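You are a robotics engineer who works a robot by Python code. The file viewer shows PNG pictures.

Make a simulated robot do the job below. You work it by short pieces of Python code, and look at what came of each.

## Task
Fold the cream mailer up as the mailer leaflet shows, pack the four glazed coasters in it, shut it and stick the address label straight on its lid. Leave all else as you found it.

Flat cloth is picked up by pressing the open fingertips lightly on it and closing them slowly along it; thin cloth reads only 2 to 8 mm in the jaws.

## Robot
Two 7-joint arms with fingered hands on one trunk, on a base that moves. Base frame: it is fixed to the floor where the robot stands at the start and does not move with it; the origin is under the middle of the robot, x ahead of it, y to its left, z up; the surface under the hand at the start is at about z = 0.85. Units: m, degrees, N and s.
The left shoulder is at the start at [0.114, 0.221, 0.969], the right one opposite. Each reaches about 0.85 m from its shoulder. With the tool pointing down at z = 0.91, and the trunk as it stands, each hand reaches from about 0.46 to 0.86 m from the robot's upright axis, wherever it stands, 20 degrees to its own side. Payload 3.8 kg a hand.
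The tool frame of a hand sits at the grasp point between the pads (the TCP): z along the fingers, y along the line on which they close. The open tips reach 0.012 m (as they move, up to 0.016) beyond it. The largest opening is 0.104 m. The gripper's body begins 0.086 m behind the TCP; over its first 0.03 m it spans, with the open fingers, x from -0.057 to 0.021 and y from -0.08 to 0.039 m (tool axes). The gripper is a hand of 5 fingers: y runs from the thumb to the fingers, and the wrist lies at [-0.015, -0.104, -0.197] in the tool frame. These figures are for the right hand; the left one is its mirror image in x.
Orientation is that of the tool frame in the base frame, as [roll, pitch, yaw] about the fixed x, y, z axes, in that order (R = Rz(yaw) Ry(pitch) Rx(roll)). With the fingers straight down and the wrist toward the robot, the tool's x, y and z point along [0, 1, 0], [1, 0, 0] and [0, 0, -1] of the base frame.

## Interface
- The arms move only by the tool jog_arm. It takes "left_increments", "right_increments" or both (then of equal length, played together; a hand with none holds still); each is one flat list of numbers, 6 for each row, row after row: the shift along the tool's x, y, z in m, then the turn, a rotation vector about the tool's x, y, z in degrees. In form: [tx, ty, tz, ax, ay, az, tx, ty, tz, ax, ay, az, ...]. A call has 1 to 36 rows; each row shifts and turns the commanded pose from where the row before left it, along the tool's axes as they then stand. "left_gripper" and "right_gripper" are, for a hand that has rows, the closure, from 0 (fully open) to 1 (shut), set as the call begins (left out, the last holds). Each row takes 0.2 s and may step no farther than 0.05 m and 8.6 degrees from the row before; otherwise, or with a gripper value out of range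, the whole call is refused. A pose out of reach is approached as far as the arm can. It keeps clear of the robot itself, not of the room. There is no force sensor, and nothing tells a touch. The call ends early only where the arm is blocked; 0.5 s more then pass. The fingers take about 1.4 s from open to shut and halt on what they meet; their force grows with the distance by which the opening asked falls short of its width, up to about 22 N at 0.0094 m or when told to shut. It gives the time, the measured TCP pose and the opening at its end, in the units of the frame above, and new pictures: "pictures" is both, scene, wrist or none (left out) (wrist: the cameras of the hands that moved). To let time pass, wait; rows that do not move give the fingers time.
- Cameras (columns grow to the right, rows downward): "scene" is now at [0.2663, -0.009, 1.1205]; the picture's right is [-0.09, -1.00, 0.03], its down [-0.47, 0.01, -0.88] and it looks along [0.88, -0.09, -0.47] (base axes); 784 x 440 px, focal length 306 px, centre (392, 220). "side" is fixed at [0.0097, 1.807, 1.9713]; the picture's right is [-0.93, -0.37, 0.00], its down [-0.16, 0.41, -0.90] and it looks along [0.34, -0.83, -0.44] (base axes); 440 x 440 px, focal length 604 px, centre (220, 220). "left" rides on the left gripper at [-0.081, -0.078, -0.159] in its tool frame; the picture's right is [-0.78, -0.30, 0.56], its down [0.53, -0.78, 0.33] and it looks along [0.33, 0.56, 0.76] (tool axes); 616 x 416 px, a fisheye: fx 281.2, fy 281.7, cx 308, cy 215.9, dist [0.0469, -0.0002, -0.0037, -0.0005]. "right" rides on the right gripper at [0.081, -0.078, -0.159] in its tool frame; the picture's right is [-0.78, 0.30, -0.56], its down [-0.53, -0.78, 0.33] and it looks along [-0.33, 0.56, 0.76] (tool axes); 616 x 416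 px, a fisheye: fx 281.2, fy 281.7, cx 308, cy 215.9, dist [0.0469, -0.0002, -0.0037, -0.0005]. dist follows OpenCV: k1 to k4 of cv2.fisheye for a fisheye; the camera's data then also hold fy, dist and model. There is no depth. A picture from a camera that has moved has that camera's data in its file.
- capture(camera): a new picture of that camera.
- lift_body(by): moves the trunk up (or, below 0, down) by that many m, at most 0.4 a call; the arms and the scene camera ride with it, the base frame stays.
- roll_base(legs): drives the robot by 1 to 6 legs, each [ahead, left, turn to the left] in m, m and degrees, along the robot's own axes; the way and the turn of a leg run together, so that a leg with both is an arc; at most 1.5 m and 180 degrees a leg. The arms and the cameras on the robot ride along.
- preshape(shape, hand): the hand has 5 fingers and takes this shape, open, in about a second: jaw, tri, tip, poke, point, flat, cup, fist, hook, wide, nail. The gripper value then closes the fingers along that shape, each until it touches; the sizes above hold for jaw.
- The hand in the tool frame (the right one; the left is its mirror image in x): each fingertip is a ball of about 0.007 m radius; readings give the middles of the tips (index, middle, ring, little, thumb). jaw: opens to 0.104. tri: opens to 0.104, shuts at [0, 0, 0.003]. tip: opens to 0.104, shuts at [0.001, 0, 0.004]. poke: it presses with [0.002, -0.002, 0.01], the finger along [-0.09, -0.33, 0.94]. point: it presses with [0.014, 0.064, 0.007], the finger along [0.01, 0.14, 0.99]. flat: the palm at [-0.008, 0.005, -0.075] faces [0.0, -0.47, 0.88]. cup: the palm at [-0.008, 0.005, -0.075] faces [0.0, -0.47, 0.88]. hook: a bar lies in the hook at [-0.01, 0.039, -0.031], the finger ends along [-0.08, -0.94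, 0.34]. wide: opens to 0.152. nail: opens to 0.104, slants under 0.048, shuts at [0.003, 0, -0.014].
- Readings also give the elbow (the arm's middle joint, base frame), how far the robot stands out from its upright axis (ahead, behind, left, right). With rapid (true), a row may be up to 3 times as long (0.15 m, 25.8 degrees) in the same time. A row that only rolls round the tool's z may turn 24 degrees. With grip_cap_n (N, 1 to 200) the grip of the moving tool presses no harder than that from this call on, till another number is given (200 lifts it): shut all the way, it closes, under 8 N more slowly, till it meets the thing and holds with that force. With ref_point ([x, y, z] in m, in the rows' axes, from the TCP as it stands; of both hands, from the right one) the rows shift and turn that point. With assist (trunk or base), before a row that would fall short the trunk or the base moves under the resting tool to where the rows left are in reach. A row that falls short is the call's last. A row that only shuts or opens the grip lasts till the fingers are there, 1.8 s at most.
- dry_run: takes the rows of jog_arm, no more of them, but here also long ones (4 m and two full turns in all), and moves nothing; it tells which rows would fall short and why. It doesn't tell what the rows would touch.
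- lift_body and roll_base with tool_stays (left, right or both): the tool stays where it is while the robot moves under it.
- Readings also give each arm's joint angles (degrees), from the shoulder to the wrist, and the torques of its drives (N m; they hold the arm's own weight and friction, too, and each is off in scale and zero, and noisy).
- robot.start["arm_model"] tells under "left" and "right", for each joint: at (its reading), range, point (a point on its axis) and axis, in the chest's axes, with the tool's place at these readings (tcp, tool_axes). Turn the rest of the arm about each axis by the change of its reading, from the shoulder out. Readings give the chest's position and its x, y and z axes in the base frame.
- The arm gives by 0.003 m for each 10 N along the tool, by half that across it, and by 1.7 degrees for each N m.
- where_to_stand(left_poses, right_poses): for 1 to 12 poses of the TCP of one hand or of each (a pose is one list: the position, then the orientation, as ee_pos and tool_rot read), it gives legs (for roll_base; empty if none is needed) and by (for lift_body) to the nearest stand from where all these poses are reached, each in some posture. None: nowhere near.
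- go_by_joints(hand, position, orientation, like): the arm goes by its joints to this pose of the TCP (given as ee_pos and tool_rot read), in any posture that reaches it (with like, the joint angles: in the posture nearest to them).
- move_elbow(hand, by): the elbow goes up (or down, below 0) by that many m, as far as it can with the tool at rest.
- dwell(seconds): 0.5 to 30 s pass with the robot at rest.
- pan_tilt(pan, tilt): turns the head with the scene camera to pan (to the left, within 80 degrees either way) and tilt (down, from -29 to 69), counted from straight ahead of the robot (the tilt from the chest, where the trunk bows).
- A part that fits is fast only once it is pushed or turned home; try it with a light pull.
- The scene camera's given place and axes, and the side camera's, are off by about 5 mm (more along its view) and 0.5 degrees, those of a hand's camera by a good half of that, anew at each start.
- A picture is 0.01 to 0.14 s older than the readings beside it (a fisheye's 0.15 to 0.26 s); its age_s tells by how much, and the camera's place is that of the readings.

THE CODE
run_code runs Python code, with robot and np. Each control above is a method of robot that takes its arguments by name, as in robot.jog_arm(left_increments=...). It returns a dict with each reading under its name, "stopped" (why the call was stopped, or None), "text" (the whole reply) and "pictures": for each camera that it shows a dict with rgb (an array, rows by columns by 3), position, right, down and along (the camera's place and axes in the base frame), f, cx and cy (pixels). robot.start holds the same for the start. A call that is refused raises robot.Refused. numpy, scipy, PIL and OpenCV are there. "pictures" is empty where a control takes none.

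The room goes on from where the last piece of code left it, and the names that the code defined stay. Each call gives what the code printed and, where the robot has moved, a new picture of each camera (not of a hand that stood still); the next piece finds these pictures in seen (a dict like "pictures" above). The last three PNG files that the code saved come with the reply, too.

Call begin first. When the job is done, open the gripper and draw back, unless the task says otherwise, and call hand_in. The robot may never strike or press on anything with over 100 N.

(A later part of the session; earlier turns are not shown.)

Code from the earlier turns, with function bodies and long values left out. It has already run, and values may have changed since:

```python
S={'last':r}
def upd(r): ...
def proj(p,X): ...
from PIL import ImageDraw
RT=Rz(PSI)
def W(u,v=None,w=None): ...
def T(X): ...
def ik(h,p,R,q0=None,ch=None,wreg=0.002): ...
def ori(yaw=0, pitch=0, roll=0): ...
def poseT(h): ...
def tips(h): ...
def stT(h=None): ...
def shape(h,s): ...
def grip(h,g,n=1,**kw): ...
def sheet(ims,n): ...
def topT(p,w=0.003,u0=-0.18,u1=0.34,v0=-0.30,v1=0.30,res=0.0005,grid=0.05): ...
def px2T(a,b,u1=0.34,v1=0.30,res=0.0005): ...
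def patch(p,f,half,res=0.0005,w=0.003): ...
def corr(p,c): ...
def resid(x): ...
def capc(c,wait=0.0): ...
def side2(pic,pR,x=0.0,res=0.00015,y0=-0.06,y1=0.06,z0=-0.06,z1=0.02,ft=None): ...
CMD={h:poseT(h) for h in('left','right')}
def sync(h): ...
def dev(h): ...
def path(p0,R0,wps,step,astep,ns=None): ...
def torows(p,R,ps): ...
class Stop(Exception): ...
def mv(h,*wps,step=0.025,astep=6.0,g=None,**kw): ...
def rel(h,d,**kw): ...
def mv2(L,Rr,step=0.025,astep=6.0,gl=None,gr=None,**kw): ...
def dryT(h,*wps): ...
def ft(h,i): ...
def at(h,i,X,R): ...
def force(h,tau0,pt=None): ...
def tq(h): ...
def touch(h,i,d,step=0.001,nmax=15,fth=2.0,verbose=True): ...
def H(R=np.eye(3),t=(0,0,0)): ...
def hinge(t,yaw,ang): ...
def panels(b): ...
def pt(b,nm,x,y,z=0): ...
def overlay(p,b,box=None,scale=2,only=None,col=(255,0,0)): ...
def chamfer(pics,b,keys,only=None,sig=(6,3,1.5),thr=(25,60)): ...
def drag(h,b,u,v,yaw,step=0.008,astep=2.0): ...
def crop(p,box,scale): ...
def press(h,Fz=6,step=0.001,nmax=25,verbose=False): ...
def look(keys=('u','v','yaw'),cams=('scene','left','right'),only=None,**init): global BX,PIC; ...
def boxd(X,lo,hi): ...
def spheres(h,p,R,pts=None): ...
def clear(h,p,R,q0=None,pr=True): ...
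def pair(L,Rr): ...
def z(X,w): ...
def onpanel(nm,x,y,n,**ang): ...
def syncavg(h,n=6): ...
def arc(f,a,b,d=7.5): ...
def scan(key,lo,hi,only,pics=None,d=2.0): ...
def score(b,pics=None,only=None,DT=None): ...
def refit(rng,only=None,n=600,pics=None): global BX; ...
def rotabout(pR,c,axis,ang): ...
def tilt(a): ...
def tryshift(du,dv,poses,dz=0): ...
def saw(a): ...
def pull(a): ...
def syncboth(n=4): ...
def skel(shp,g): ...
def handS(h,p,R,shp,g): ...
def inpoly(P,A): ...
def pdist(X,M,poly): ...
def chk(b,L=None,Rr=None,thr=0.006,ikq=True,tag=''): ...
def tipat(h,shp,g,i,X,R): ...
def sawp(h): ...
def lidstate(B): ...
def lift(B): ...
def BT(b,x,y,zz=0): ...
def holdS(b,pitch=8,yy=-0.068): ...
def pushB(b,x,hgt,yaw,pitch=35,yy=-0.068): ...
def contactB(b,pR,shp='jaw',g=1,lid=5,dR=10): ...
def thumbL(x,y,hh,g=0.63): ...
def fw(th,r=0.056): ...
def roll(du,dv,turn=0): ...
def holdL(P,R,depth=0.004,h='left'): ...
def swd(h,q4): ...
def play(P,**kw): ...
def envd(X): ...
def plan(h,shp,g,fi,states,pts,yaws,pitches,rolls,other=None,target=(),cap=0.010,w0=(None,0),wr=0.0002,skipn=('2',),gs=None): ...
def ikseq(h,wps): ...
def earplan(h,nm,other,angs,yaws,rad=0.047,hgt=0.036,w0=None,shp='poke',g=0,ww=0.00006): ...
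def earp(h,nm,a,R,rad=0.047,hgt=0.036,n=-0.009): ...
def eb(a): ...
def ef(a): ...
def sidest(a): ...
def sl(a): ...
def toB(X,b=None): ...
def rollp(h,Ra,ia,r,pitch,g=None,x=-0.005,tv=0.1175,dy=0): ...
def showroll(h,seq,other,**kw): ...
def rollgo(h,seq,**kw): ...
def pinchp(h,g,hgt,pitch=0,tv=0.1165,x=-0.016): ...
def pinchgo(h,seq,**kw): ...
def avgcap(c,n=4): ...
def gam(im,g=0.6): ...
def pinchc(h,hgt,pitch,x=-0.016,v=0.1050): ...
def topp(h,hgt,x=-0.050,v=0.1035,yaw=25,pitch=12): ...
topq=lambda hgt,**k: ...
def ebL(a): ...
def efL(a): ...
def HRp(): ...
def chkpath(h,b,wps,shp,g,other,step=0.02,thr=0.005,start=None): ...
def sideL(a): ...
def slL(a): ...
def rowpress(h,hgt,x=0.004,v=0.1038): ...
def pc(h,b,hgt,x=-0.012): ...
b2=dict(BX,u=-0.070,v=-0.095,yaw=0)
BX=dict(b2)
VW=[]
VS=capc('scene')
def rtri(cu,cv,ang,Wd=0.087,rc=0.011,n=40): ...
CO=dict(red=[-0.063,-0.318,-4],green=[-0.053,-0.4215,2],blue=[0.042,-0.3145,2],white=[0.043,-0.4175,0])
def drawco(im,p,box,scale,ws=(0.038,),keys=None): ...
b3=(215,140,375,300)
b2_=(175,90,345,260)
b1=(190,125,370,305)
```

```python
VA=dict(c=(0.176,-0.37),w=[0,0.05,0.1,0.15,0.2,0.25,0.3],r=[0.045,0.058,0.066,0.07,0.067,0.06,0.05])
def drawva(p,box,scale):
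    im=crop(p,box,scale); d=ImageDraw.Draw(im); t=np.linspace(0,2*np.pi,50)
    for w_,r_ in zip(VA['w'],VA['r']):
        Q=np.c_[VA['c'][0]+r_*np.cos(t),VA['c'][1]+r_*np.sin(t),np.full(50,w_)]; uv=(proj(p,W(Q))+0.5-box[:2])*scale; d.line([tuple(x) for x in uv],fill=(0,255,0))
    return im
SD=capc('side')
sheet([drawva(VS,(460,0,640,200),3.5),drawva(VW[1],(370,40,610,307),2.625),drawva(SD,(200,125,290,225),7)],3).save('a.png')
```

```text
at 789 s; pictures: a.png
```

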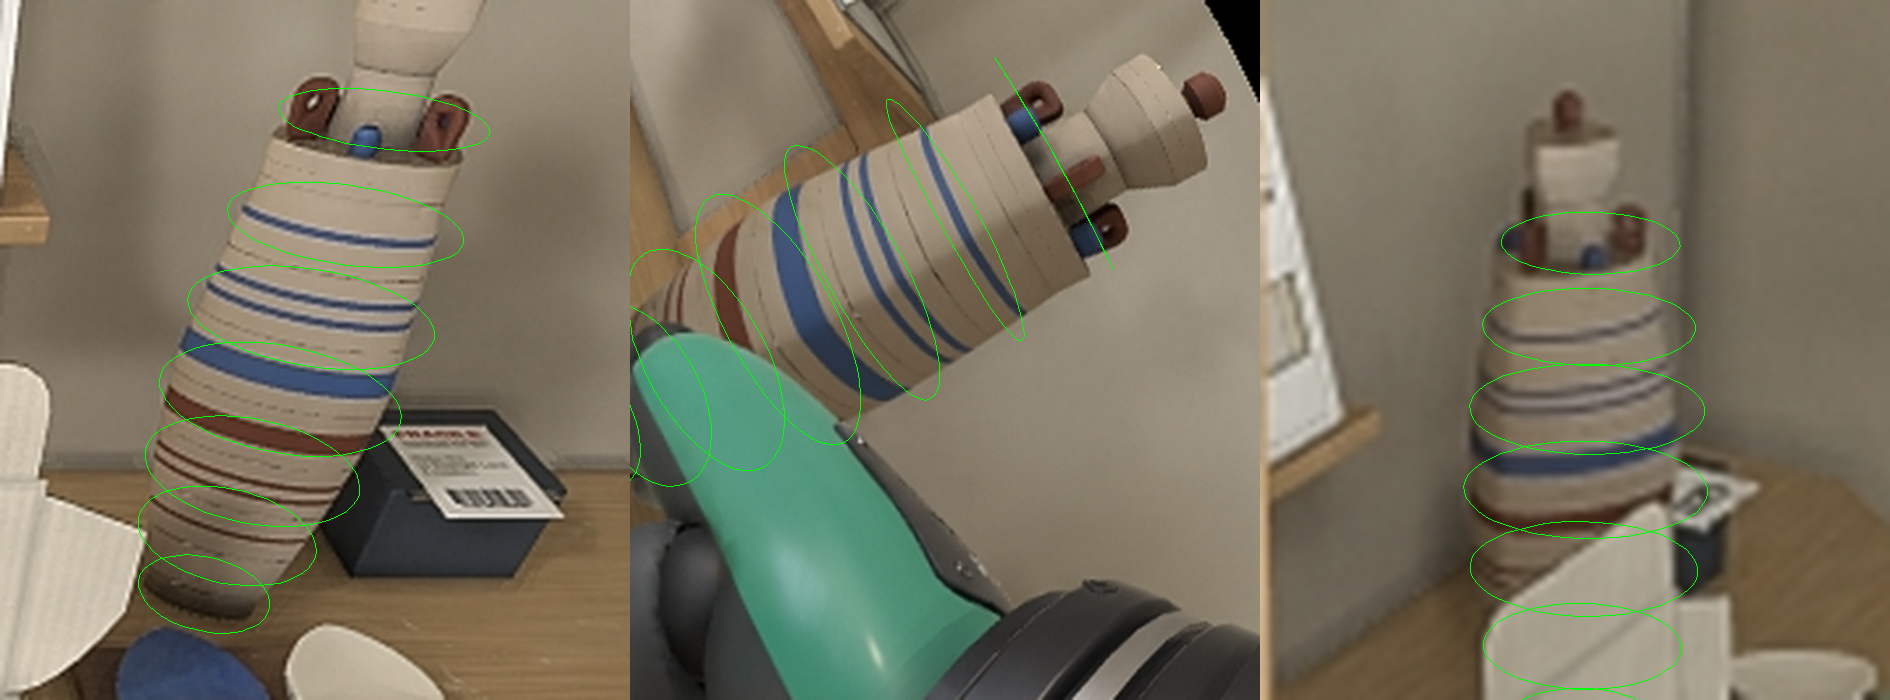

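```python
def gpose(name,yaw,w=0.0340):
    c=CO[name]; Q=rtri(*c[:3]); d=np.array([np.cos(np.radians(yaw)),np.sin(np.radians(yaw))]); n=np.array([-d[1],d[0]]); s=Q@d
    A=Q[s.argmax()];B=Q[s.argmin()]; off=((A+B)/2-c[:2])@n
    m=np.array(c[:2])+d*((s.max()+s.min())/2-np.array(c[:2])@d)+n*off*0.7
    R=ori(yaw,0); return (np.r_[m,w]-R@[-0.0015,0,0.003],R),off
def gclear(P,others,g=0):
    X,r,nm=handS('right',*P,'jaw',g); o={}
    o['vase']=(np.hypot(X[:,0]-VA['c'][0],X[:,1]-VA['c'][1])-np.interp(X[:,2],VA['w'],VA['r'])-r).min()
    for k in others:
        Q=rtri(*CO[k][:3]); d2=np.linalg.norm(X[:,None,:2]-Q,axis=-1).min(1); o[k]=(np.hypot(d2,np.maximum(0,X[:,2]-0.038))-r).min()
    o['box']=min((pdist(X,*v)-r).min() for kk,v in panels(BX).items())
    return o
for name,oth in [('red',['green','blue','white']),('green',['blue','white']),('white',['blue']),('blue',['white']),('blue',[]),('white',[])]:
    print(name,oth)
    for yw in (0,20,40,60,75,90,105,120):
        P,off=gpose(name,yw); o=gclear(P,oth); q,e,ea,_=ik('right',W(P[0]),RT@P[1],np.array([55,65,-52,95,100,-70,-50.]))
        print('   ',yw,'off',round(off*1000),{k:round(v*1000) for k,v in o.items()},np.round(q).astype(int),'ERR' if e>0.001 or ea>1 else '')
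```

```text
red ['green', 'blue', 'white']
    0 off -3 {'vase': 107, 'green': 36, 'blue': -5, 'white': 22, 'box': 60} [ 35  61 -40 114  40 -67  45] 
    20 off -15 {'vase': 101, 'green': 41, 'blue': -6, 'white': 27, 'box': 61} [ 41  68 -47 110  59 -53  19] 
    40 off -10 {'vase': 105, 'green': 24, 'blue': -6, 'white': 50, 'box': 57} [ 48  69 -53 104  81 -50 -13] 
    60 off 3 {'vase': 120, 'green': 11, 'blue': 12, 'white': 79, 'box': 49} [ 50  66 -53  97  96 -58 -42] 
    75 off 13 {'vase': 129, 'green': 2, 'blue': 26, 'white': 90, 'box': 49} [ 52  62 -52  91 102 -67 -59] 
    90 off 16 {'vase': 131, 'green': -6, 'blue': 44, 'white': 77, 'box': 45} [ 55  57 -53  84 104 -78 -73] 
    105 off 8 {'vase': 102, 'green': -2, 'blue': 57, 'white': 58, 'box': 40} [ 60  50 -54  75 104 -89 -87] 
    120 off -3 {'vase': 71, 'green': 11, 'blue': 42, 'white': 42, 'box': 33} [  65   44  -57   66  102  -99 -101] 
green ['blue', 'white']
    0 off 1 {'vase': 102, 'blue': 48, 'white': -6, 'box': 147} [ 40  75 -46 106  55 -51  35] 
    20 off -12 {'vase': 98, 'blue': 37, 'white': -7, 'box': 152} [ 46  77 -53  99  79 -44  -1] 
    40 off -14 {'vase': 97, 'blue': 32, 'white': -5, 'box': 150} [ 48  74 -52  90  99 -51 -36] 
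    60 off -1 {'vase': 101, 'blue': 29, 'white': 4, 'box': 134} [ 50  68 -49  81 107 -64 -61] 
    75 off 9 {'vase': 110, 'blue': 29, 'white': 17, 'box': 129} [ 53  63 -49  74 108 -76 -75] 
    90 off 18 {'vase': 120, 'blue': 36, 'white': 37, 'box': 128} [ 57  58 -50  68 107 -87 -89] 
    105 off 11 {'vase': 120, 'blue': 42, 'white': 52, 'box': 123} [  63   52  -53   58  104  -97 -103] 
    120 off 1 {'vase': 106, 'blue': 52, 'white': 36, 'box': 118} [  69   45  -57   48  100 -106 -118] 
white ['blue']
    0 off 0 {'vase': 16, 'blue': 58, 'box': 81} [ 53  55 -48  82  54 -57  21] 
    20 off -13 {'vase': 8, 'blue': 54, 'box': 127} [ 58  56 -53  73  77 -52 -12] 
    40 off -12 {'vase': 9, 'blue': 34, 'box': 151} [ 62  52 -53  62  93 -60 -44] 
    60 off -1 {'vase': 7, 'blue': 10, 'box': 139} [ 67  45 -52  47  99 -73 -70] 
    75 off 9 {'vase': 15, 'blue': -3, 'box': 129} [ 73  38 -54  32  99 -84 -89] 
    90 off 19 {'vase': 26, 'blue': -8, 'box': 117} [  81   28  -63   11  103  -93 -110] ERR
    105 off 9 {'vase': 24, 'blue': -6, 'box': 113} [  81   26  -56   11   91  -98 -121] ERR
    120 off 0 {'vase': 18, 'blue': -8, 'box': 111} [  82   24  -53   11   83 -102 -133] ERR
blue ['white']
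    0 off 1 {'vase': 7, 'white': 43, 'box': 30} [ 52  45 -48  88  41 -65  34] 
    20 off -12 {'vase': 0, 'white': 36, 'box': 57} [ 56  49 -52  83  62 -56   6] 
    40 off -14 {'vase': 6, 'white': 15, 'box': 64} [ 61  49 -56  74  82 -57 -26] 
    60 off -1 {'vase': 19, 'white': 1, 'box': 46} [ 64  44 -55  64  94 -66 -53] 
    75 off 9 {'vase': 28, 'white': -7, 'box': 36} [ 67  39 -55  54  98 -76 -71] 
    90 off 18 {'vase': 28, 'white': -7, 'box': 31} [ 71  33 -56  43  99 -86 -88] 
    105 off 11 {'vase': 3, 'white': -3, 'box': 28} [  82   18  -65   11  101  -96 -113] ERR
    120 off 1 {'vase': -30, 'white': 12, 'box': 24} [  83   16  -69   11  100 -100 -125] ERR
blue []
    0 off 1 {'vase': 7, 'box': 30} [ 52  45 -48  88  41 -65  34] 
    20 off -12 {'vase': 0, 'box': 57} [ 56  49 -52  83  62 -56   6] 
    40 off -14 {'vase': 6, 'box': 64} [ 61  49 -56  74  82 -57 -26] 
    60 off -1 {'vase': 19, 'box': 46} [ 64  44 -55  64  94 -66 -53] 
    75 off 9 {'vase': 28, 'box': 36} [ 67  39 -55  54  98 -76 -71] 
    90 off 18 {'vase': 28, 'box': 31} [ 71  33 -56  43  99 -86 -88] 
    105 off 11 {'vase': 3, 'box': 28} [  82   18  -65   11  101  -96 -113] ERR
    120 off 1 {'vase': -30, 'box': 24} [  83   16  -69   11  100 -100 -125] ERR
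white []
    0 off 0 {'vase': 16, 'box': 81} [ 53  55 -48  82  54 -57  21] 
    20 off -13 {'vase': 8, 'box': 127} [ 58  56 -53  73  77 -52 -12] 
    40 off -12 {'vase': 9, 'box': 151} [ 62  52 -53  62  93 -60 -44] 
    60 off -1 {'vase': 7, 'box': 139} [ 67  45 -52  47  99 -73 -70] 
    75 off 9 {'vase': 15, 'box': 129} [ 73  38 -54  32  99 -84 -89] 
    90 off 19 {'vase': 26, 'box': 117} [  81   28  -63   11  103  -93 -110] ERR
    105 off 9 {'vase': 24, 'box': 113} [  81   26  -56   11   91  -98 -121] ERR
    120 off 0 {'vase': 18, 'box': 111} [  82   24  -53   11   83 -102 -133] ERR
at 789 s; pictures: none, as the robot has not moved
```

```python
PG,_=gpose('red',56)
mv('right',(np.array([-0.10,-0.38,0.12]),ori(56,5)),(PG[0]+[0,0,0.05],PG[1]))
shape('right','jaw'); grip('right',0.0,n=3); print(S['right_fingertips'],S['right_width'])
syncavg('right',6); mv('right',(PG[0]+[0,0,0.022],PG[1]))
I=capc('right',0.6)
def showgrasp(I,name):
    a=drawco(crop(I,(200,130,460,400),3),I,(200,130,460,400),3,keys=[name]); d=ImageDraw.Draw(a)
    for t in tips('right')[[0,1,2,4]]:
        th=np.linspace(0,2*np.pi,20); Q=np.c_[t[0]+0.007*np.cos(th),t[1]+0.007*np.sin(th),np.full(20,0.036)]; uv=(proj(I,W(Q))+0.5-[200,130])*3; d.line([tuple(x) for x in uv],fill=(255,0,0))
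    return a
showgrasp(I,'red').save('a.png'); stT('right')
```

```text
r [-0.0655 -0.3214  0.0866] dev [ 1.4  0.  -0.4] [ 0.4 -0.  -0.1] w 0.0977 q [ 76  72 -78 100 104 -53 -35]
[[0.006, 0.0531, 0.0042], [-0.0113, 0.0588, 0.0041], [-0.0265, 0.0601, 0.0004], [-0.0431, 0.0574, -0.0189], [0.0005, -0.0597, 0.002]] 0.0977
sync right [0.1 0.8 0.3] [1.  0.8 1.2]
r [-0.0681 -0.3221  0.0596] dev [-1.2 -0.7  0.6] [-0.1 -0.  -0.1] w 0.0977 q [ 73  71 -78 100 102 -50 -36]
right T [-0.0681 -0.3222  0.0597] rpy [-1.799e+02  1.000e-01  1.459e+02] w 0.0977 jaw q [73.1, 71.3, -78.2, 99.6, 102.4, -50.4, -36.3] elb [-0.411 -0.546  0.308]
at 802 s; pictures: scene, right, side, a.png
```

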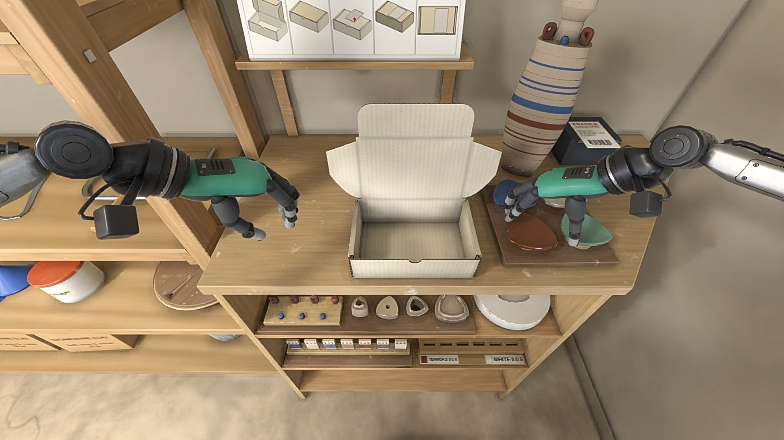

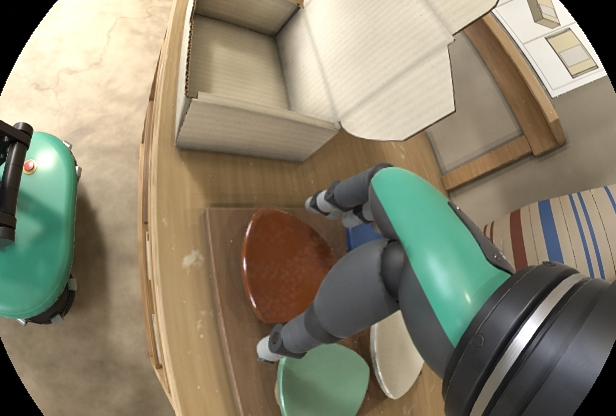

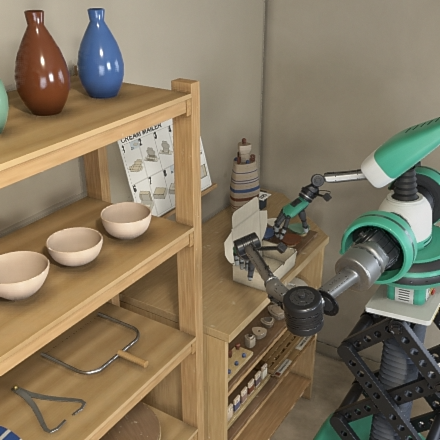

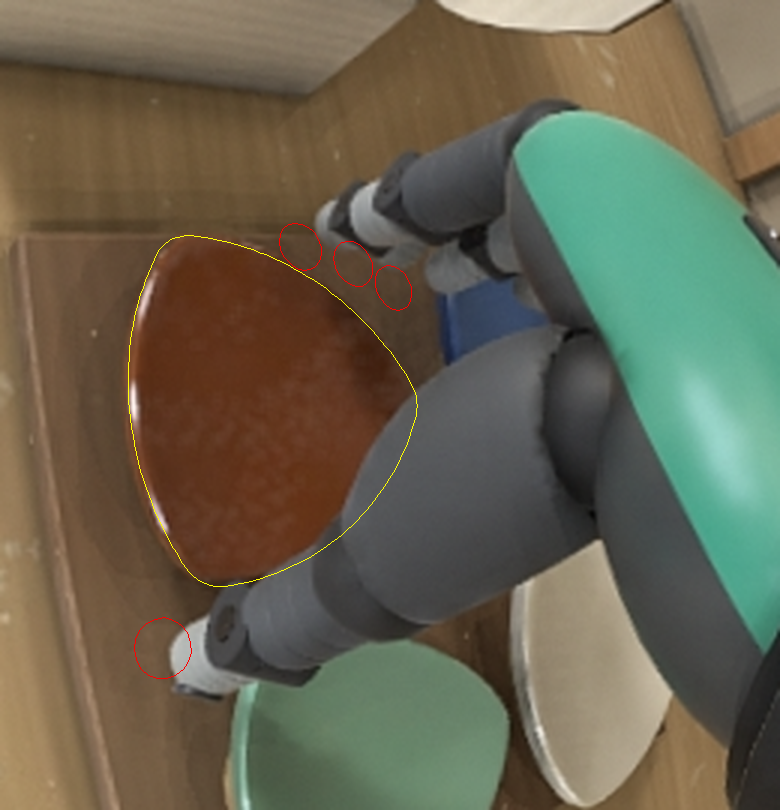

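```python
mv('right',(PG[0]+[-0.02,0,0.06],PG[1]))
grip('right',1.0,n=2); print(S['right_fingertips'],S['right_width'])
grip('right',0.0,n=2); print(S['right_fingertips'],S['right_width'])
if S['right_width']<0.102:
    shape('right','tri'); print(S['right_fingertips'],S['right_width']); shape('right','jaw'); print(S['right_fingertips'],S['right_width'])
```

```text
r [-0.0869 -0.3214  0.0972] dev [0.1 0.  0.2] [-0.2 -0.1 -0.1] w 0.0977 q [ 75  76 -76 106 102 -54 -32]
[[0.0053, 0.0398, 0.0067], [-0.0101, -0.0043, 0.0007], [-0.0279, 0.0242, -0.0004], [-0.0415, 0.0253, -0.0122], [0.0044, 0.0201, -0.0085]] 0.0197
[[0.0068, 0.0562, 0.0039], [-0.011, 0.0574, 0.0044], [-0.0276, 0.0587, -0.0002], [-0.0427, 0.0548, -0.0175], [0.0001, -0.0601, 0.0014]] 0.0971
[[0.0083, 0.0573, 0.0033], [-0.0086, 0.0582, 0.0048], [-0.0248, -0.0069, -0.0509], [-0.0366, -0.009, -0.056], [0.0001, -0.0601, 0.0014]] 0.0977
[[0.0072, 0.058, 0.0032], [-0.0115, 0.059, 0.0039], [-0.029, 0.0522, 0.0015], [-0.0443, 0.047, -0.0154], [0.0001, -0.0601, 0.0014]] 0.0979
at 818 s; pictures: scene, right, side
```

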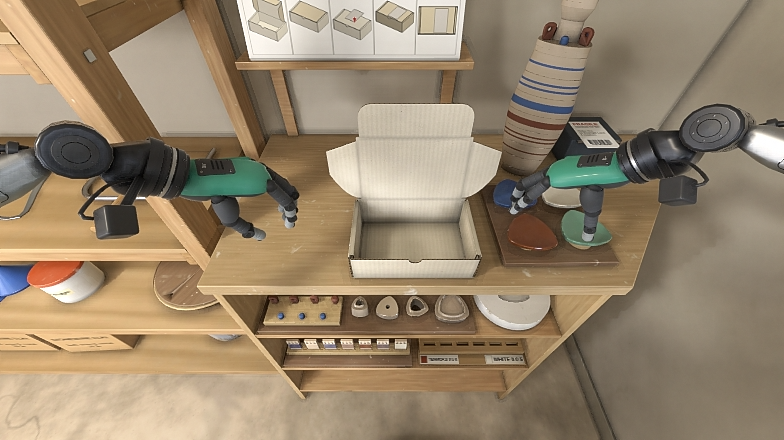

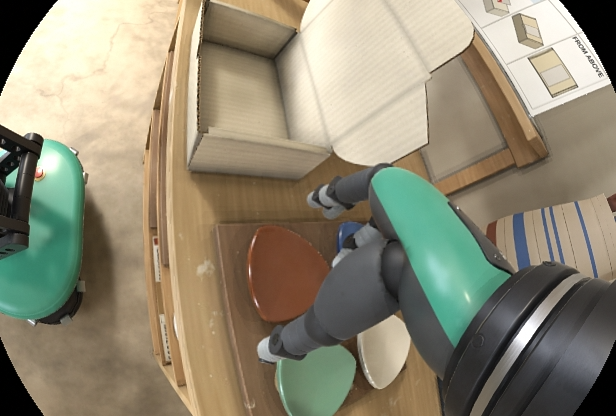

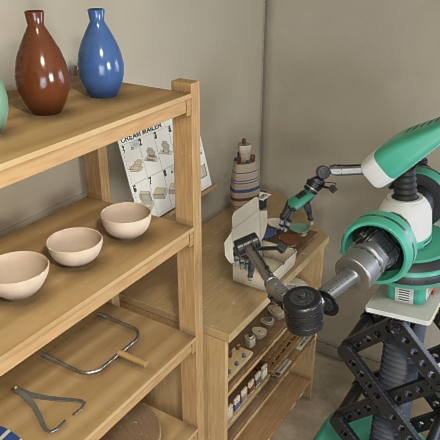

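```python
r=grip('right',0.5,n=2,grip_cap_n=200); print(r['text'][:900]); print(S['right_fingertips'],S['right_width'])
grip('right',1.0,n=2); print(S['t'] if 't' in S else '',S['right_fingertips'],S['right_width'])
grip('right',0.0,n=2); print(S['right_fingertips'],S['right_width'])
print(S['left_fingertips'],S['left_width'])
grip('left',0.5,n=2,grip_cap_n=200); print(S['left_fingertips'],S['left_width'])
```

```text
t: 819.7
left_ee_pos: [0.5342, 0.2359, 0.9788]
left_tool_rot: [170.1, -0.2, 19.8]
left_width: 0.0307
left_shape: jaw
left_fingertips: [[-0.0056, 0.0226, 0.0038], [0.0111, 0.0217, 0.0043], [0.0271, 0.022, 0.0], [0.0421, 0.025, -0.0128], [-0.0001, -0.0229, 0.0025]]
left_joint angles: [45.3, 74.7, -43.1, 121.3, 97.0, -50.4, -25.1]
left_joint torques: [8.49, 6.13, 7.12, 1.22, 0.27, 0.83, -0.04]
left_elbow: [0.2701, 0.6068, 1.1353]
right_ee_pos: [0.497, -0.2065, 0.9473]
right_tool_rot: [-179.9, 0.1, 135.7]
right_width: 0.0513
right_shape: jaw
right_fingertips: [[0.0063, 0.0329, 0.0039], [-0.0107, 0.0331, 0.0038], [-0.0284, 0.034, 0.0012], [-0.0434, 0.0368, -0.0126], [0.0001, -0.0338, 0.0028]]
right_joint angles: [75.2, 75.6, -75.8, 106.1, 102.5, -53.8, -32.3]
right_joint torques: [11.29, 4.01, 7.83, 0.94, 0.42, 0.52, -0.03]
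right_elbow: [0.1187, -0.3766, 1.1692]
right joints allow a turn abou
[[0.0063, 0.0329, 0.0039], [-0.0107, 0.0331, 0.0038], [-0.0284, 0.034, 0.0012], [-0.0434, 0.0368, -0.0126], [0.0001, -0.0338, 0.0028]] 0.0513
822.0 [[0.006, 0.004, 0.0036], [-0.0109, 0.002, 0.0027], [-0.0277, 0.0037, -0.0003], [-0.0434, 0.006, -0.0116], [-0.0007, -0.0055, 0.0022]] 0.0001
[[0.0076, 0.0588, 0.0035], [-0.0106, 0.0587, 0.004], [-0.0283, 0.0593, 0.0004], [-0.0432, 0.0571, -0.019], [0.0001, -0.0606, 0.0016]] 0.0984
[[-0.0056, 0.0226, 0.0038], [0.0111, 0.0217, 0.0043], [0.0271, 0.022, 0.0], [0.0421, 0.025, -0.0128], [-0.0001, -0.0229, 0.0025]] 0.0307
[[-0.0053, 0.0331, 0.0039], [0.0111, 0.0332, 0.0044], [0.027, 0.0325, -0.0001], [0.043, 0.0365, -0.0124], [0.0001, -0.0337, 0.0026]] 0.051
at 828 s; pictures: scene, left, side
```

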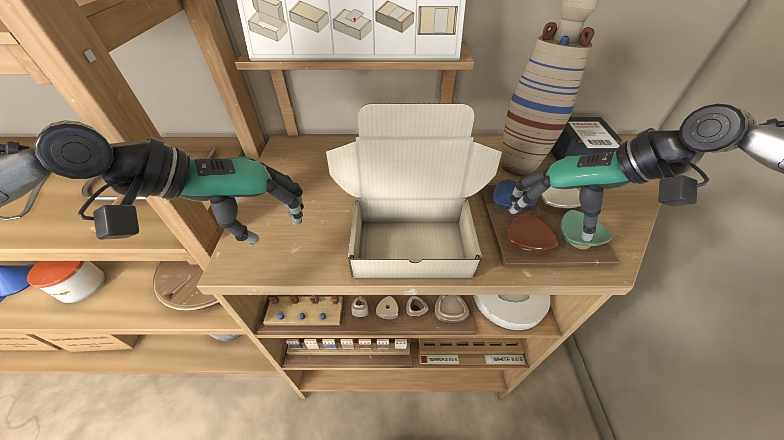

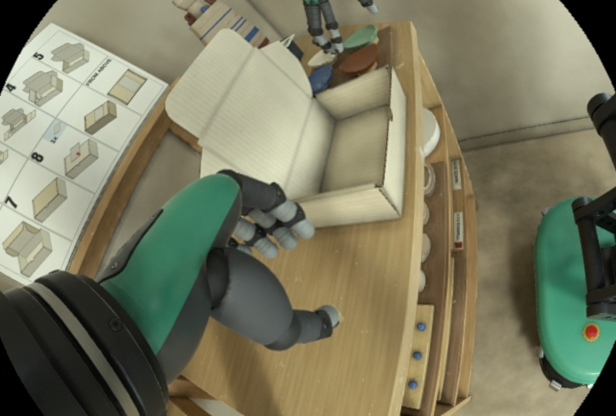

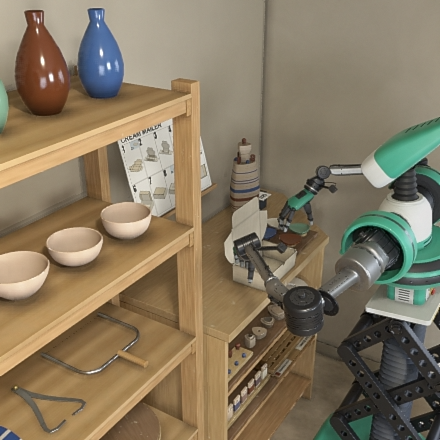

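```python
mv('right',(PG[0]+[0,0,0.02],PG[1])); mv('right',PG,step=0.007)
print(np.round(tips('right')[:,2],4))
for g in (0.12,0.19,0.25):
    grip('right',g,n=2); print(g,S['right_width'],S['right_fingertips'])
I0=capc('right',0.5)
rel('right',[0,0,0.012],step=0.004); print(S['right_width'])
I1=capc('right',0.5)
sheet([crop(i,(200,130,460,400),3) for i in (I0,I1)],2).save('a.png')
```

```text
r [-0.0668 -0.3209  0.0577] dev [0.1 0.5 0.7] [-0.1 -0.  -0.1] w 0.0984 q [ 76  71 -81  99 103 -50 -36]
r [-0.0659 -0.3221  0.0371] dev [ 1.  -0.7  0.1] [-0.2  0.1 -0.1] w 0.0984 q [ 74  70 -82  98 103 -47 -38]
[0.0334 0.0329 0.0365 0.0559 0.0357]
0.12 0.0896 [[0.0063, 0.0531, 0.004], [-0.011, 0.0536, 0.0032], [-0.0277, 0.054, 0.0002], [-0.0431, 0.0528, -0.0168], [0.0005, -0.0539, 0.0027]]
0.19 0.0841 [[0.006, 0.0499, 0.0053], [-0.0113, 0.0498, 0.0039], [-0.0267, 0.0458, 0.0012], [-0.0438, 0.0461, -0.0147], [-0.0001, -0.048, 0.0028]]
0.25 0.0832 [[0.0059, 0.0489, 0.0033], [-0.0107, 0.049, 0.0035], [-0.0279, 0.0445, -0.0007], [-0.0438, 0.0461, -0.0147], [0.0007, -0.046, 0.004]]
r [-0.065  -0.3213  0.0497] dev [1.9 0.1 0.7] [-0.2  0.  -0.1] w 0.0833 q [ 74  70 -81  99 103 -49 -37]
0.0833
at 836 s; pictures: scene, right, side, a.png
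```

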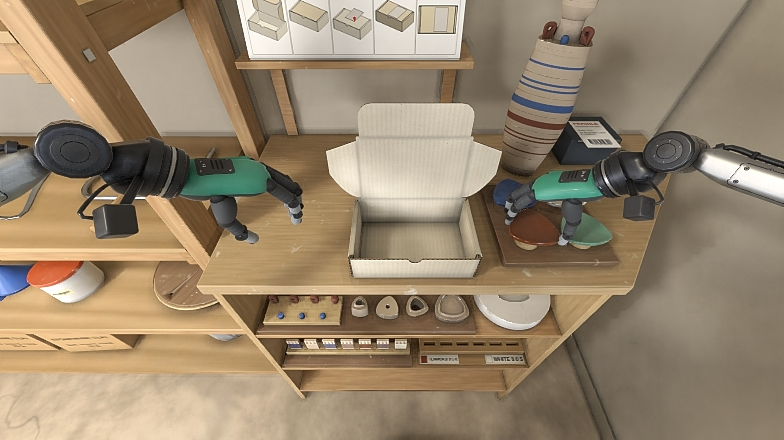

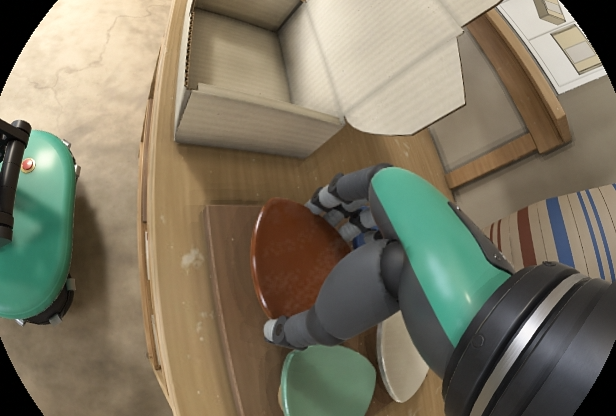

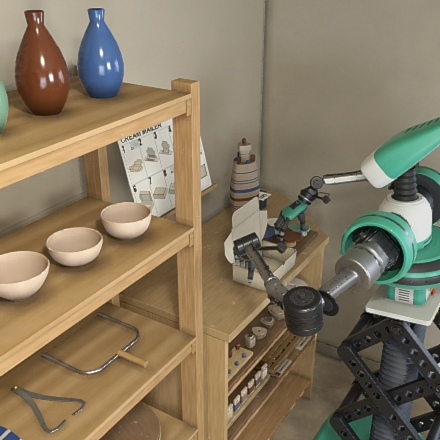

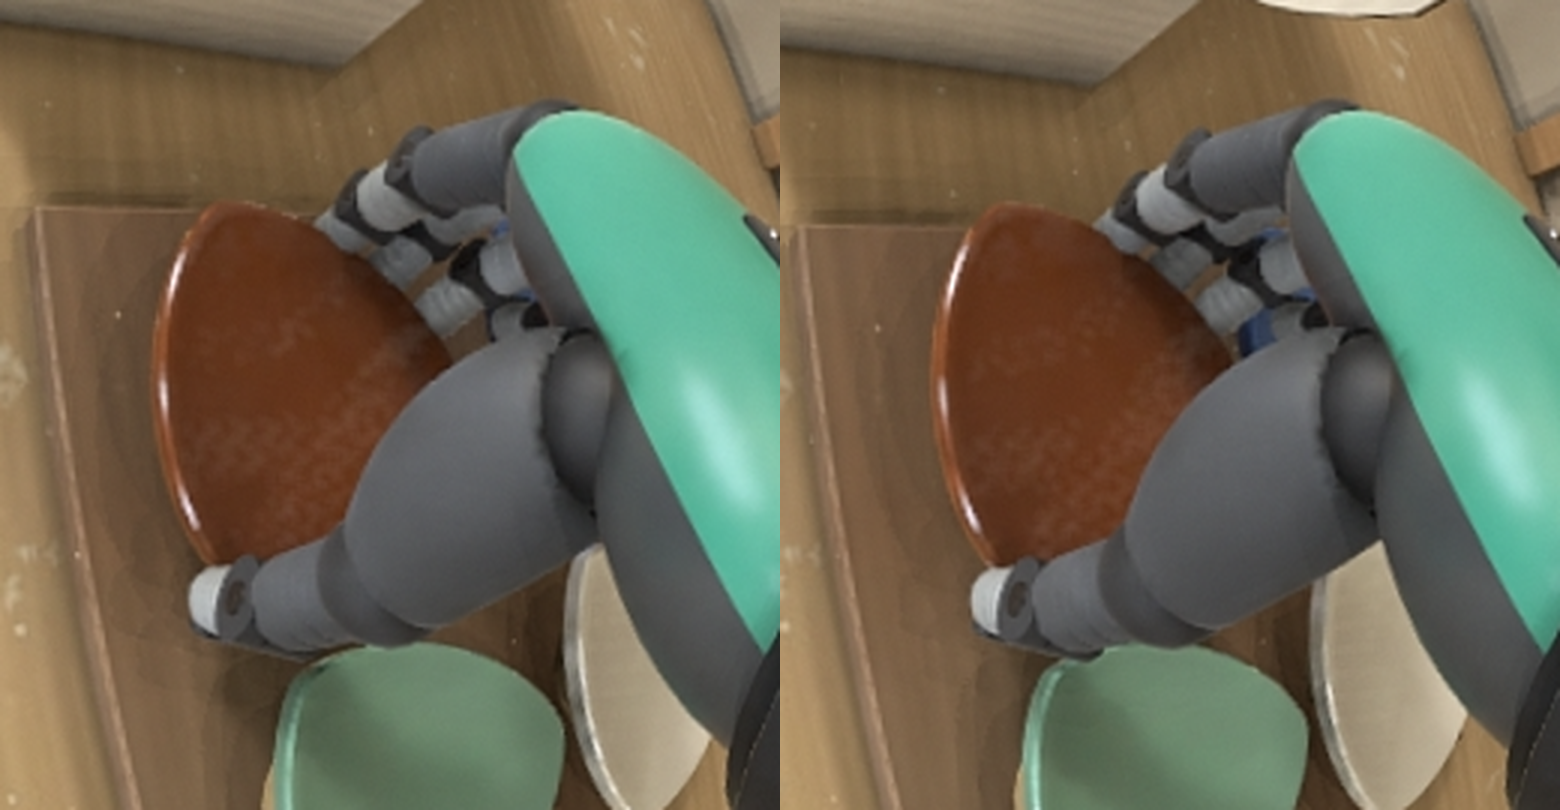

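```python
def placep(w): return (z(BT(BX,0.0005,0.0),w),ori(BX['yaw']+90,0))
def carry(w_end):
    p=CMD['right'][0]
    mv('right',(z(p,0.095),None),step=0.012)
    mv('right',(np.array([-0.085,min(p[1]+0.03,-0.30),0.10]),ori(70,0)),(np.array([-0.082,-0.2,0.10]),ori(86,0)),placep(0.10),step=0.018,astep=4)
    print('w',S['right_width']); mv('right',placep(w_end),step=0.01)
wps=[(z(CMD['right'][0],0.095),None),(np.array([-0.085,-0.30,0.10]),ori(70,0)),(np.array([-0.082,-0.2,0.10]),ori(86,0)),placep(0.10),placep(0.0155)]
chkpath('right',BX,wps,'jaw',0.0,(CMD['left'],'jaw',0.5)); dryT('right',*wps)
CMD['right']=(CMD['right'][0]+[0.001,0,0.0004],CMD['right'][1])
carry(0.03)
I0=capc('right',0.5)
mv('right',placep(0.0143),step=0.004); print(np.round(tips('right')[:,2],4))
for g in (0.19,0.14,0.08,0.0): grip('right',g,n=1)
print(S['right_width']); mv('right',placep(0.10),step=0.012)
I1=capc('right',0.5)
sheet([crop(i,(160,130,420,400),3) for i in (I0,I1)],2).save('a.png')
```

```text
22 steps {'coast': (12, 'middle2', 0), 'base': (2, 'middle2', 21), 'table': (3, 'middle2', 21)}
every row is in reach
r [-0.0658 -0.3218  0.0951] dev [ 0.1 -0.4  0.1] [-0.1 -0.  -0.1] w 0.0818 q [ 78  72 -78 101 104 -54 -34]
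r [-0.0693 -0.0921  0.0987] dev [ 1.1  0.9 -1.3] [-0.2  0.3 -0.3] w 0.0823 q [ 83  37 -81  89 105 -63 -45]
w 0.0823
r [-0.0694 -0.094   0.0278] dev [ 1.  -1.  -2.2] [-0.1  0.3 -0.3] w 0.083 q [ 76  36 -82  85 102 -58 -50]
r [-0.0702 -0.0938  0.0147] dev [ 0.2 -0.8  0.4] [ 0.1 -0.1 -0.4] w 0.0834 q [ 75  36 -84  85 103 -56 -51]
[0.0115 0.0113 0.0143 0.0296 0.0104]
0.1012
r [-0.0709 -0.0942  0.0974] dev [-0.5 -1.2 -2.6] [-0.5 -0.  -0.2] w 0.1012 q [ 82  38 -81  89 105 -63 -45]
at 850 s; pictures: scene, right, side, a.png
```

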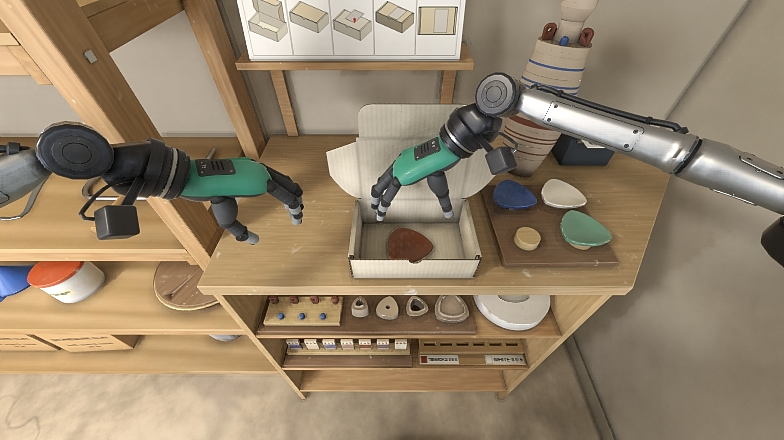

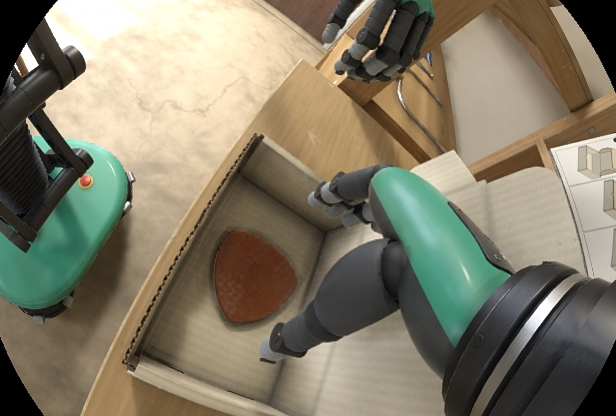

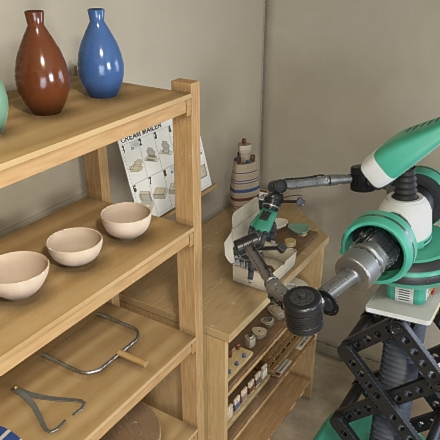

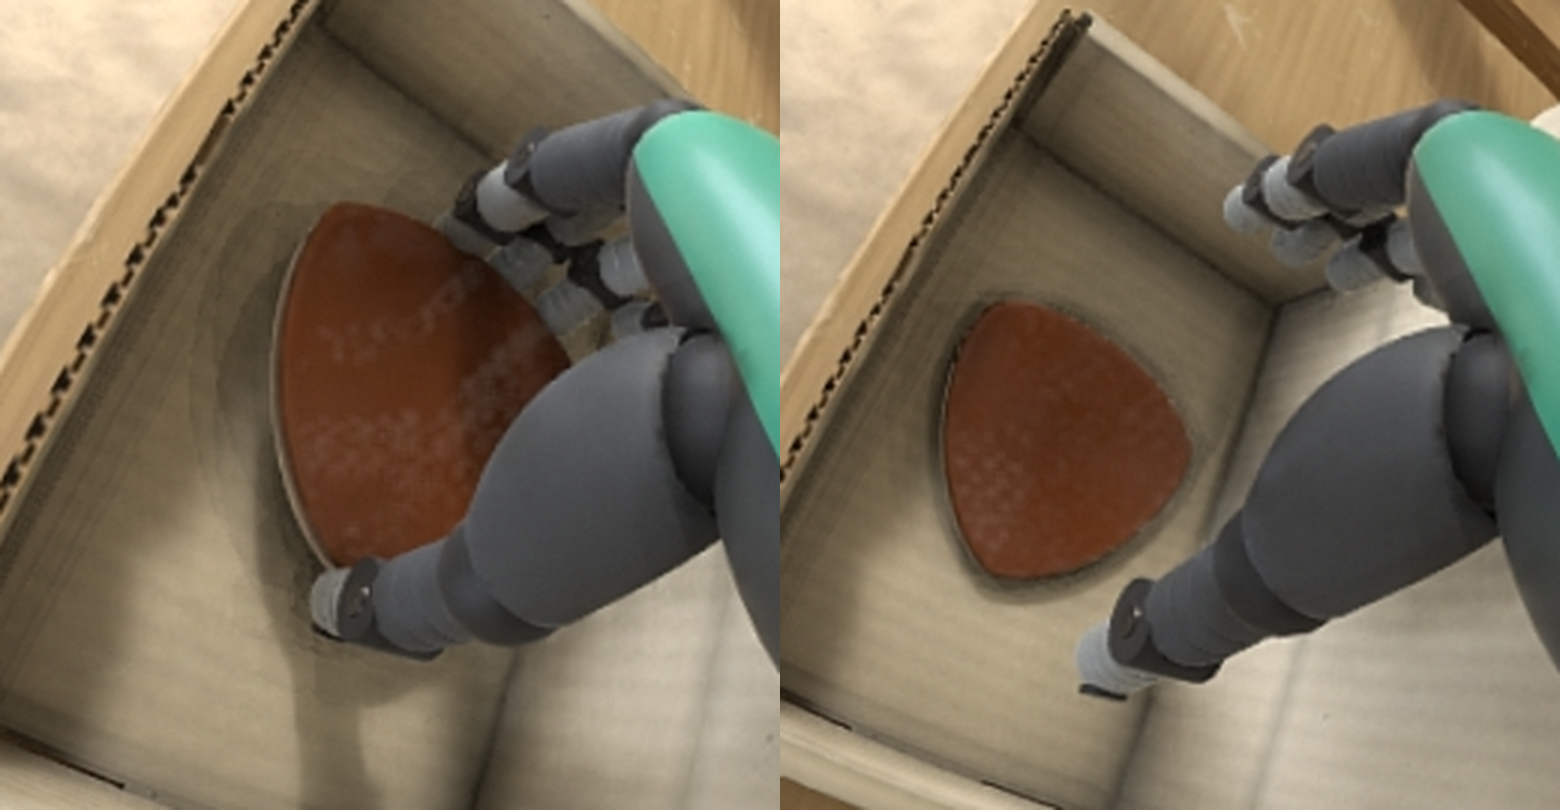

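```python
def fetch(name,yaw,back=0.0):
    PG,_=gpose(name,yaw)
    wps=[(np.array([-0.085,-0.2,0.10]),ori(86,0)),(np.array([-0.085,-0.32,0.10]),ori(66,0)),(PG[0]+[-back,0,0.045],PG[1]),(PG[0]+[0,0,0.02],PG[1])]
    mv('right',*wps,step=0.022)
    d=np.mean([dev('right')[0]]+[(rel('right',[0,0,0.001*(-1)**k],quiet=True),dev('right')[0])[1] for k in range(4)],0)/1000
    CMD['right']=(CMD['right'][0]+d,CMD['right'][1]); print('drift',np.round(d*1000,1))
    mv('right',(PG[0]+[0,0,0.018],PG[1]),quiet=True)
    I=capc('right',0.5); a=showgrasp(I,name); return PG,a
def take(PG):
    mv('right',PG,step=0.007); print(np.round(tips('right')[:,2],4))
    if dev('right')[0][2]>3.5: raise Stop('touch')
    for g in (0.12,0.19,0.25): grip('right',g,n=2)
    print(S['right_width'],S['right_fingertips'])
    rel('right',[0,0,0.012],step=0.004); print(S['right_width'])
    if not 0.078<S['right_width']<0.088: raise Stop('width')
    return crop(capc('right',0.5),(200,130,460,400),3)
def put(w_):
    mv('right',placep(w_),step=0.003); print(np.round(tips('right')[:,2],4))
    for g in (0.19,0.14,0.08,0.0): grip('right',g,n=1)
    mv('right',placep(0.10),step=0.012); return crop(capc('right',0.5),(160,130,420,400),3)
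PG,a=fetch('green',63); b=take(PG); sheet([a,b],2).save('a.png')
```

```text
r [-0.0555 -0.4236  0.0571] dev [1.3 1.6 0.1] [-0.1 -0.   0.4] w 0.1012 q [ 72  71 -76  81 117 -62 -65]
drift [1.2 0.4 0.1]
r [-0.0571 -0.4259  0.0381] dev [-0.3 -0.7  1.1] [-0.1  0.   0.3] w 0.1012 q [ 70  71 -76  80 118 -60 -67]
[0.035  0.0341 0.0378 0.0573 0.0363]
0.0835 [[0.0055, 0.0477, 0.0036], [-0.0111, 0.0495, 0.0039], [-0.0287, 0.0464, -0.0005], [-0.0419, 0.0464, -0.0134], [0.0004, -0.0466, 0.003]]
r [-0.0582 -0.426   0.0497] dev [-1.4 -0.8  0.7] [-0.2  0.   0.3] w 0.0832 q [ 71  72 -75  81 117 -62 -66]
0.0832
at 862 s; pictures: scene, right, side, a.png
```

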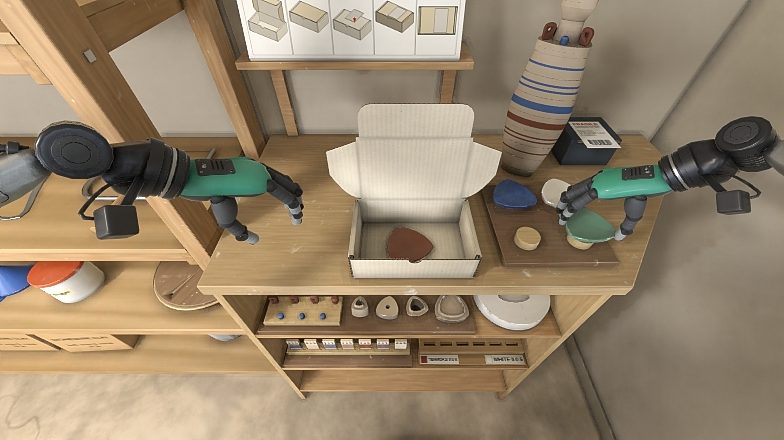

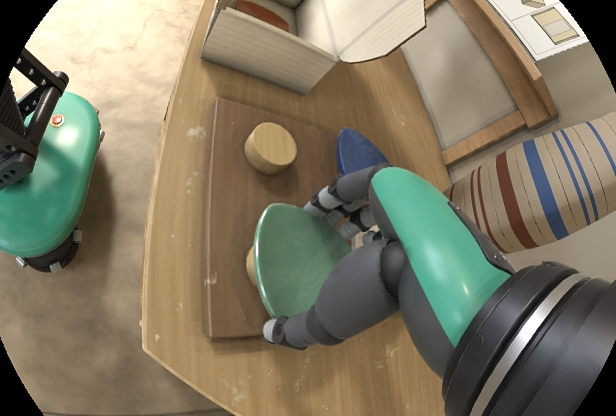

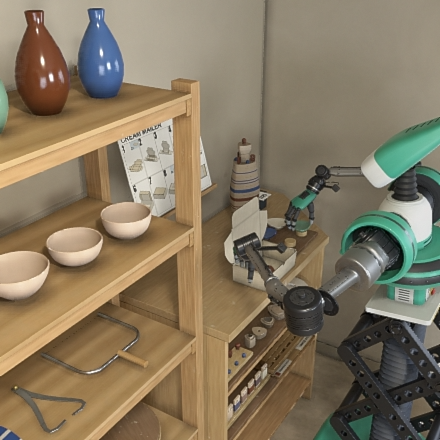

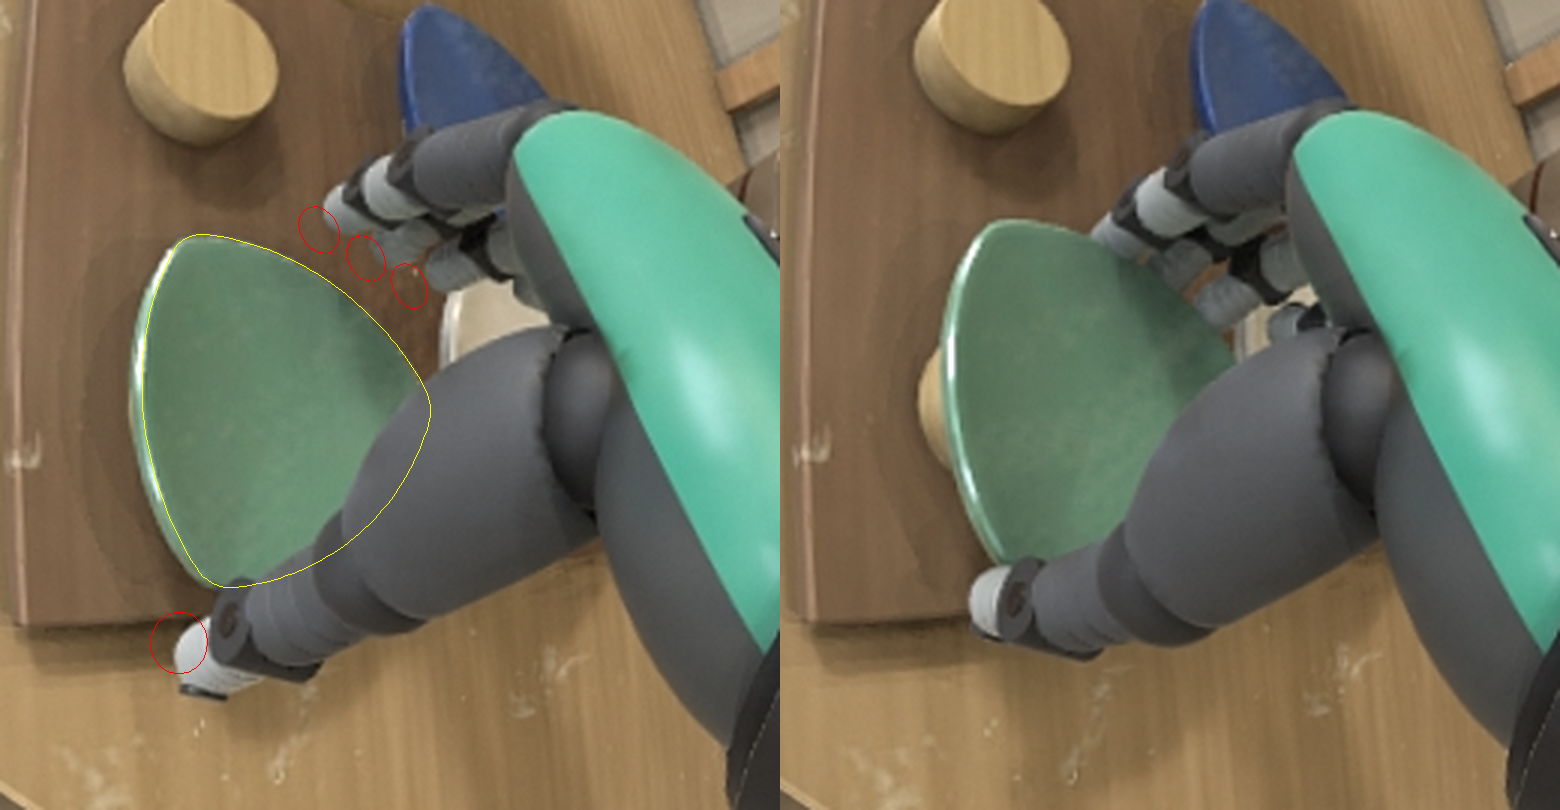

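```python
carry(0.035); c=put(0.0195)
PG,a=fetch('white',60,back=0.03); sheet([c,a],2).save('a.png')
print({k:round(v*1000) for k,v in gclear(poseT('right'),['blue']).items()})
```

```text
r [-0.057  -0.4256  0.094 ] dev [-0.2 -0.4 -1. ] [-0.2  0.   0.3] w 0.0799 q [ 78  73 -77  83 118 -66 -62]
r [-0.072  -0.0918  0.0985] dev [-1.6  1.2 -1.5] [-0.4 -0.  -0.1] w 0.0803 q [ 83  38 -82  90 105 -63 -44]
w 0.0803
r [-0.0714 -0.0938  0.0322] dev [-1.  -0.8 -2.8] [-0.3 -0.  -0.1] w 0.0831 q [ 76  37 -83  87 102 -58 -49]
r [-0.0698 -0.0922  0.0202] dev [0.6 0.8 0.7] [-0.2 -0.1 -0.2] w 0.083 q [ 76  36 -84  85 103 -57 -51]
[0.0165 0.0158 0.0203 0.0332 0.0163]
r [-0.0705 -0.0905  0.0983] dev [-0.1  2.5 -1.7] [-0.3 -0.  -0.2] w 0.1025 q [ 83  38 -82  89 105 -63 -45]
r [ 0.0371 -0.4228  0.0554] dev [-2.6 -1.4 -1.6] [0.  0.1 0.1] w 0.1026 q [ 78  50 -75  50 115 -69 -70]
drift [-2.2 -1.6 -0.8]
{'vase': 3, 'blue': 16, 'box': 137}
at 884 s; pictures: scene, right, side, a.png
```

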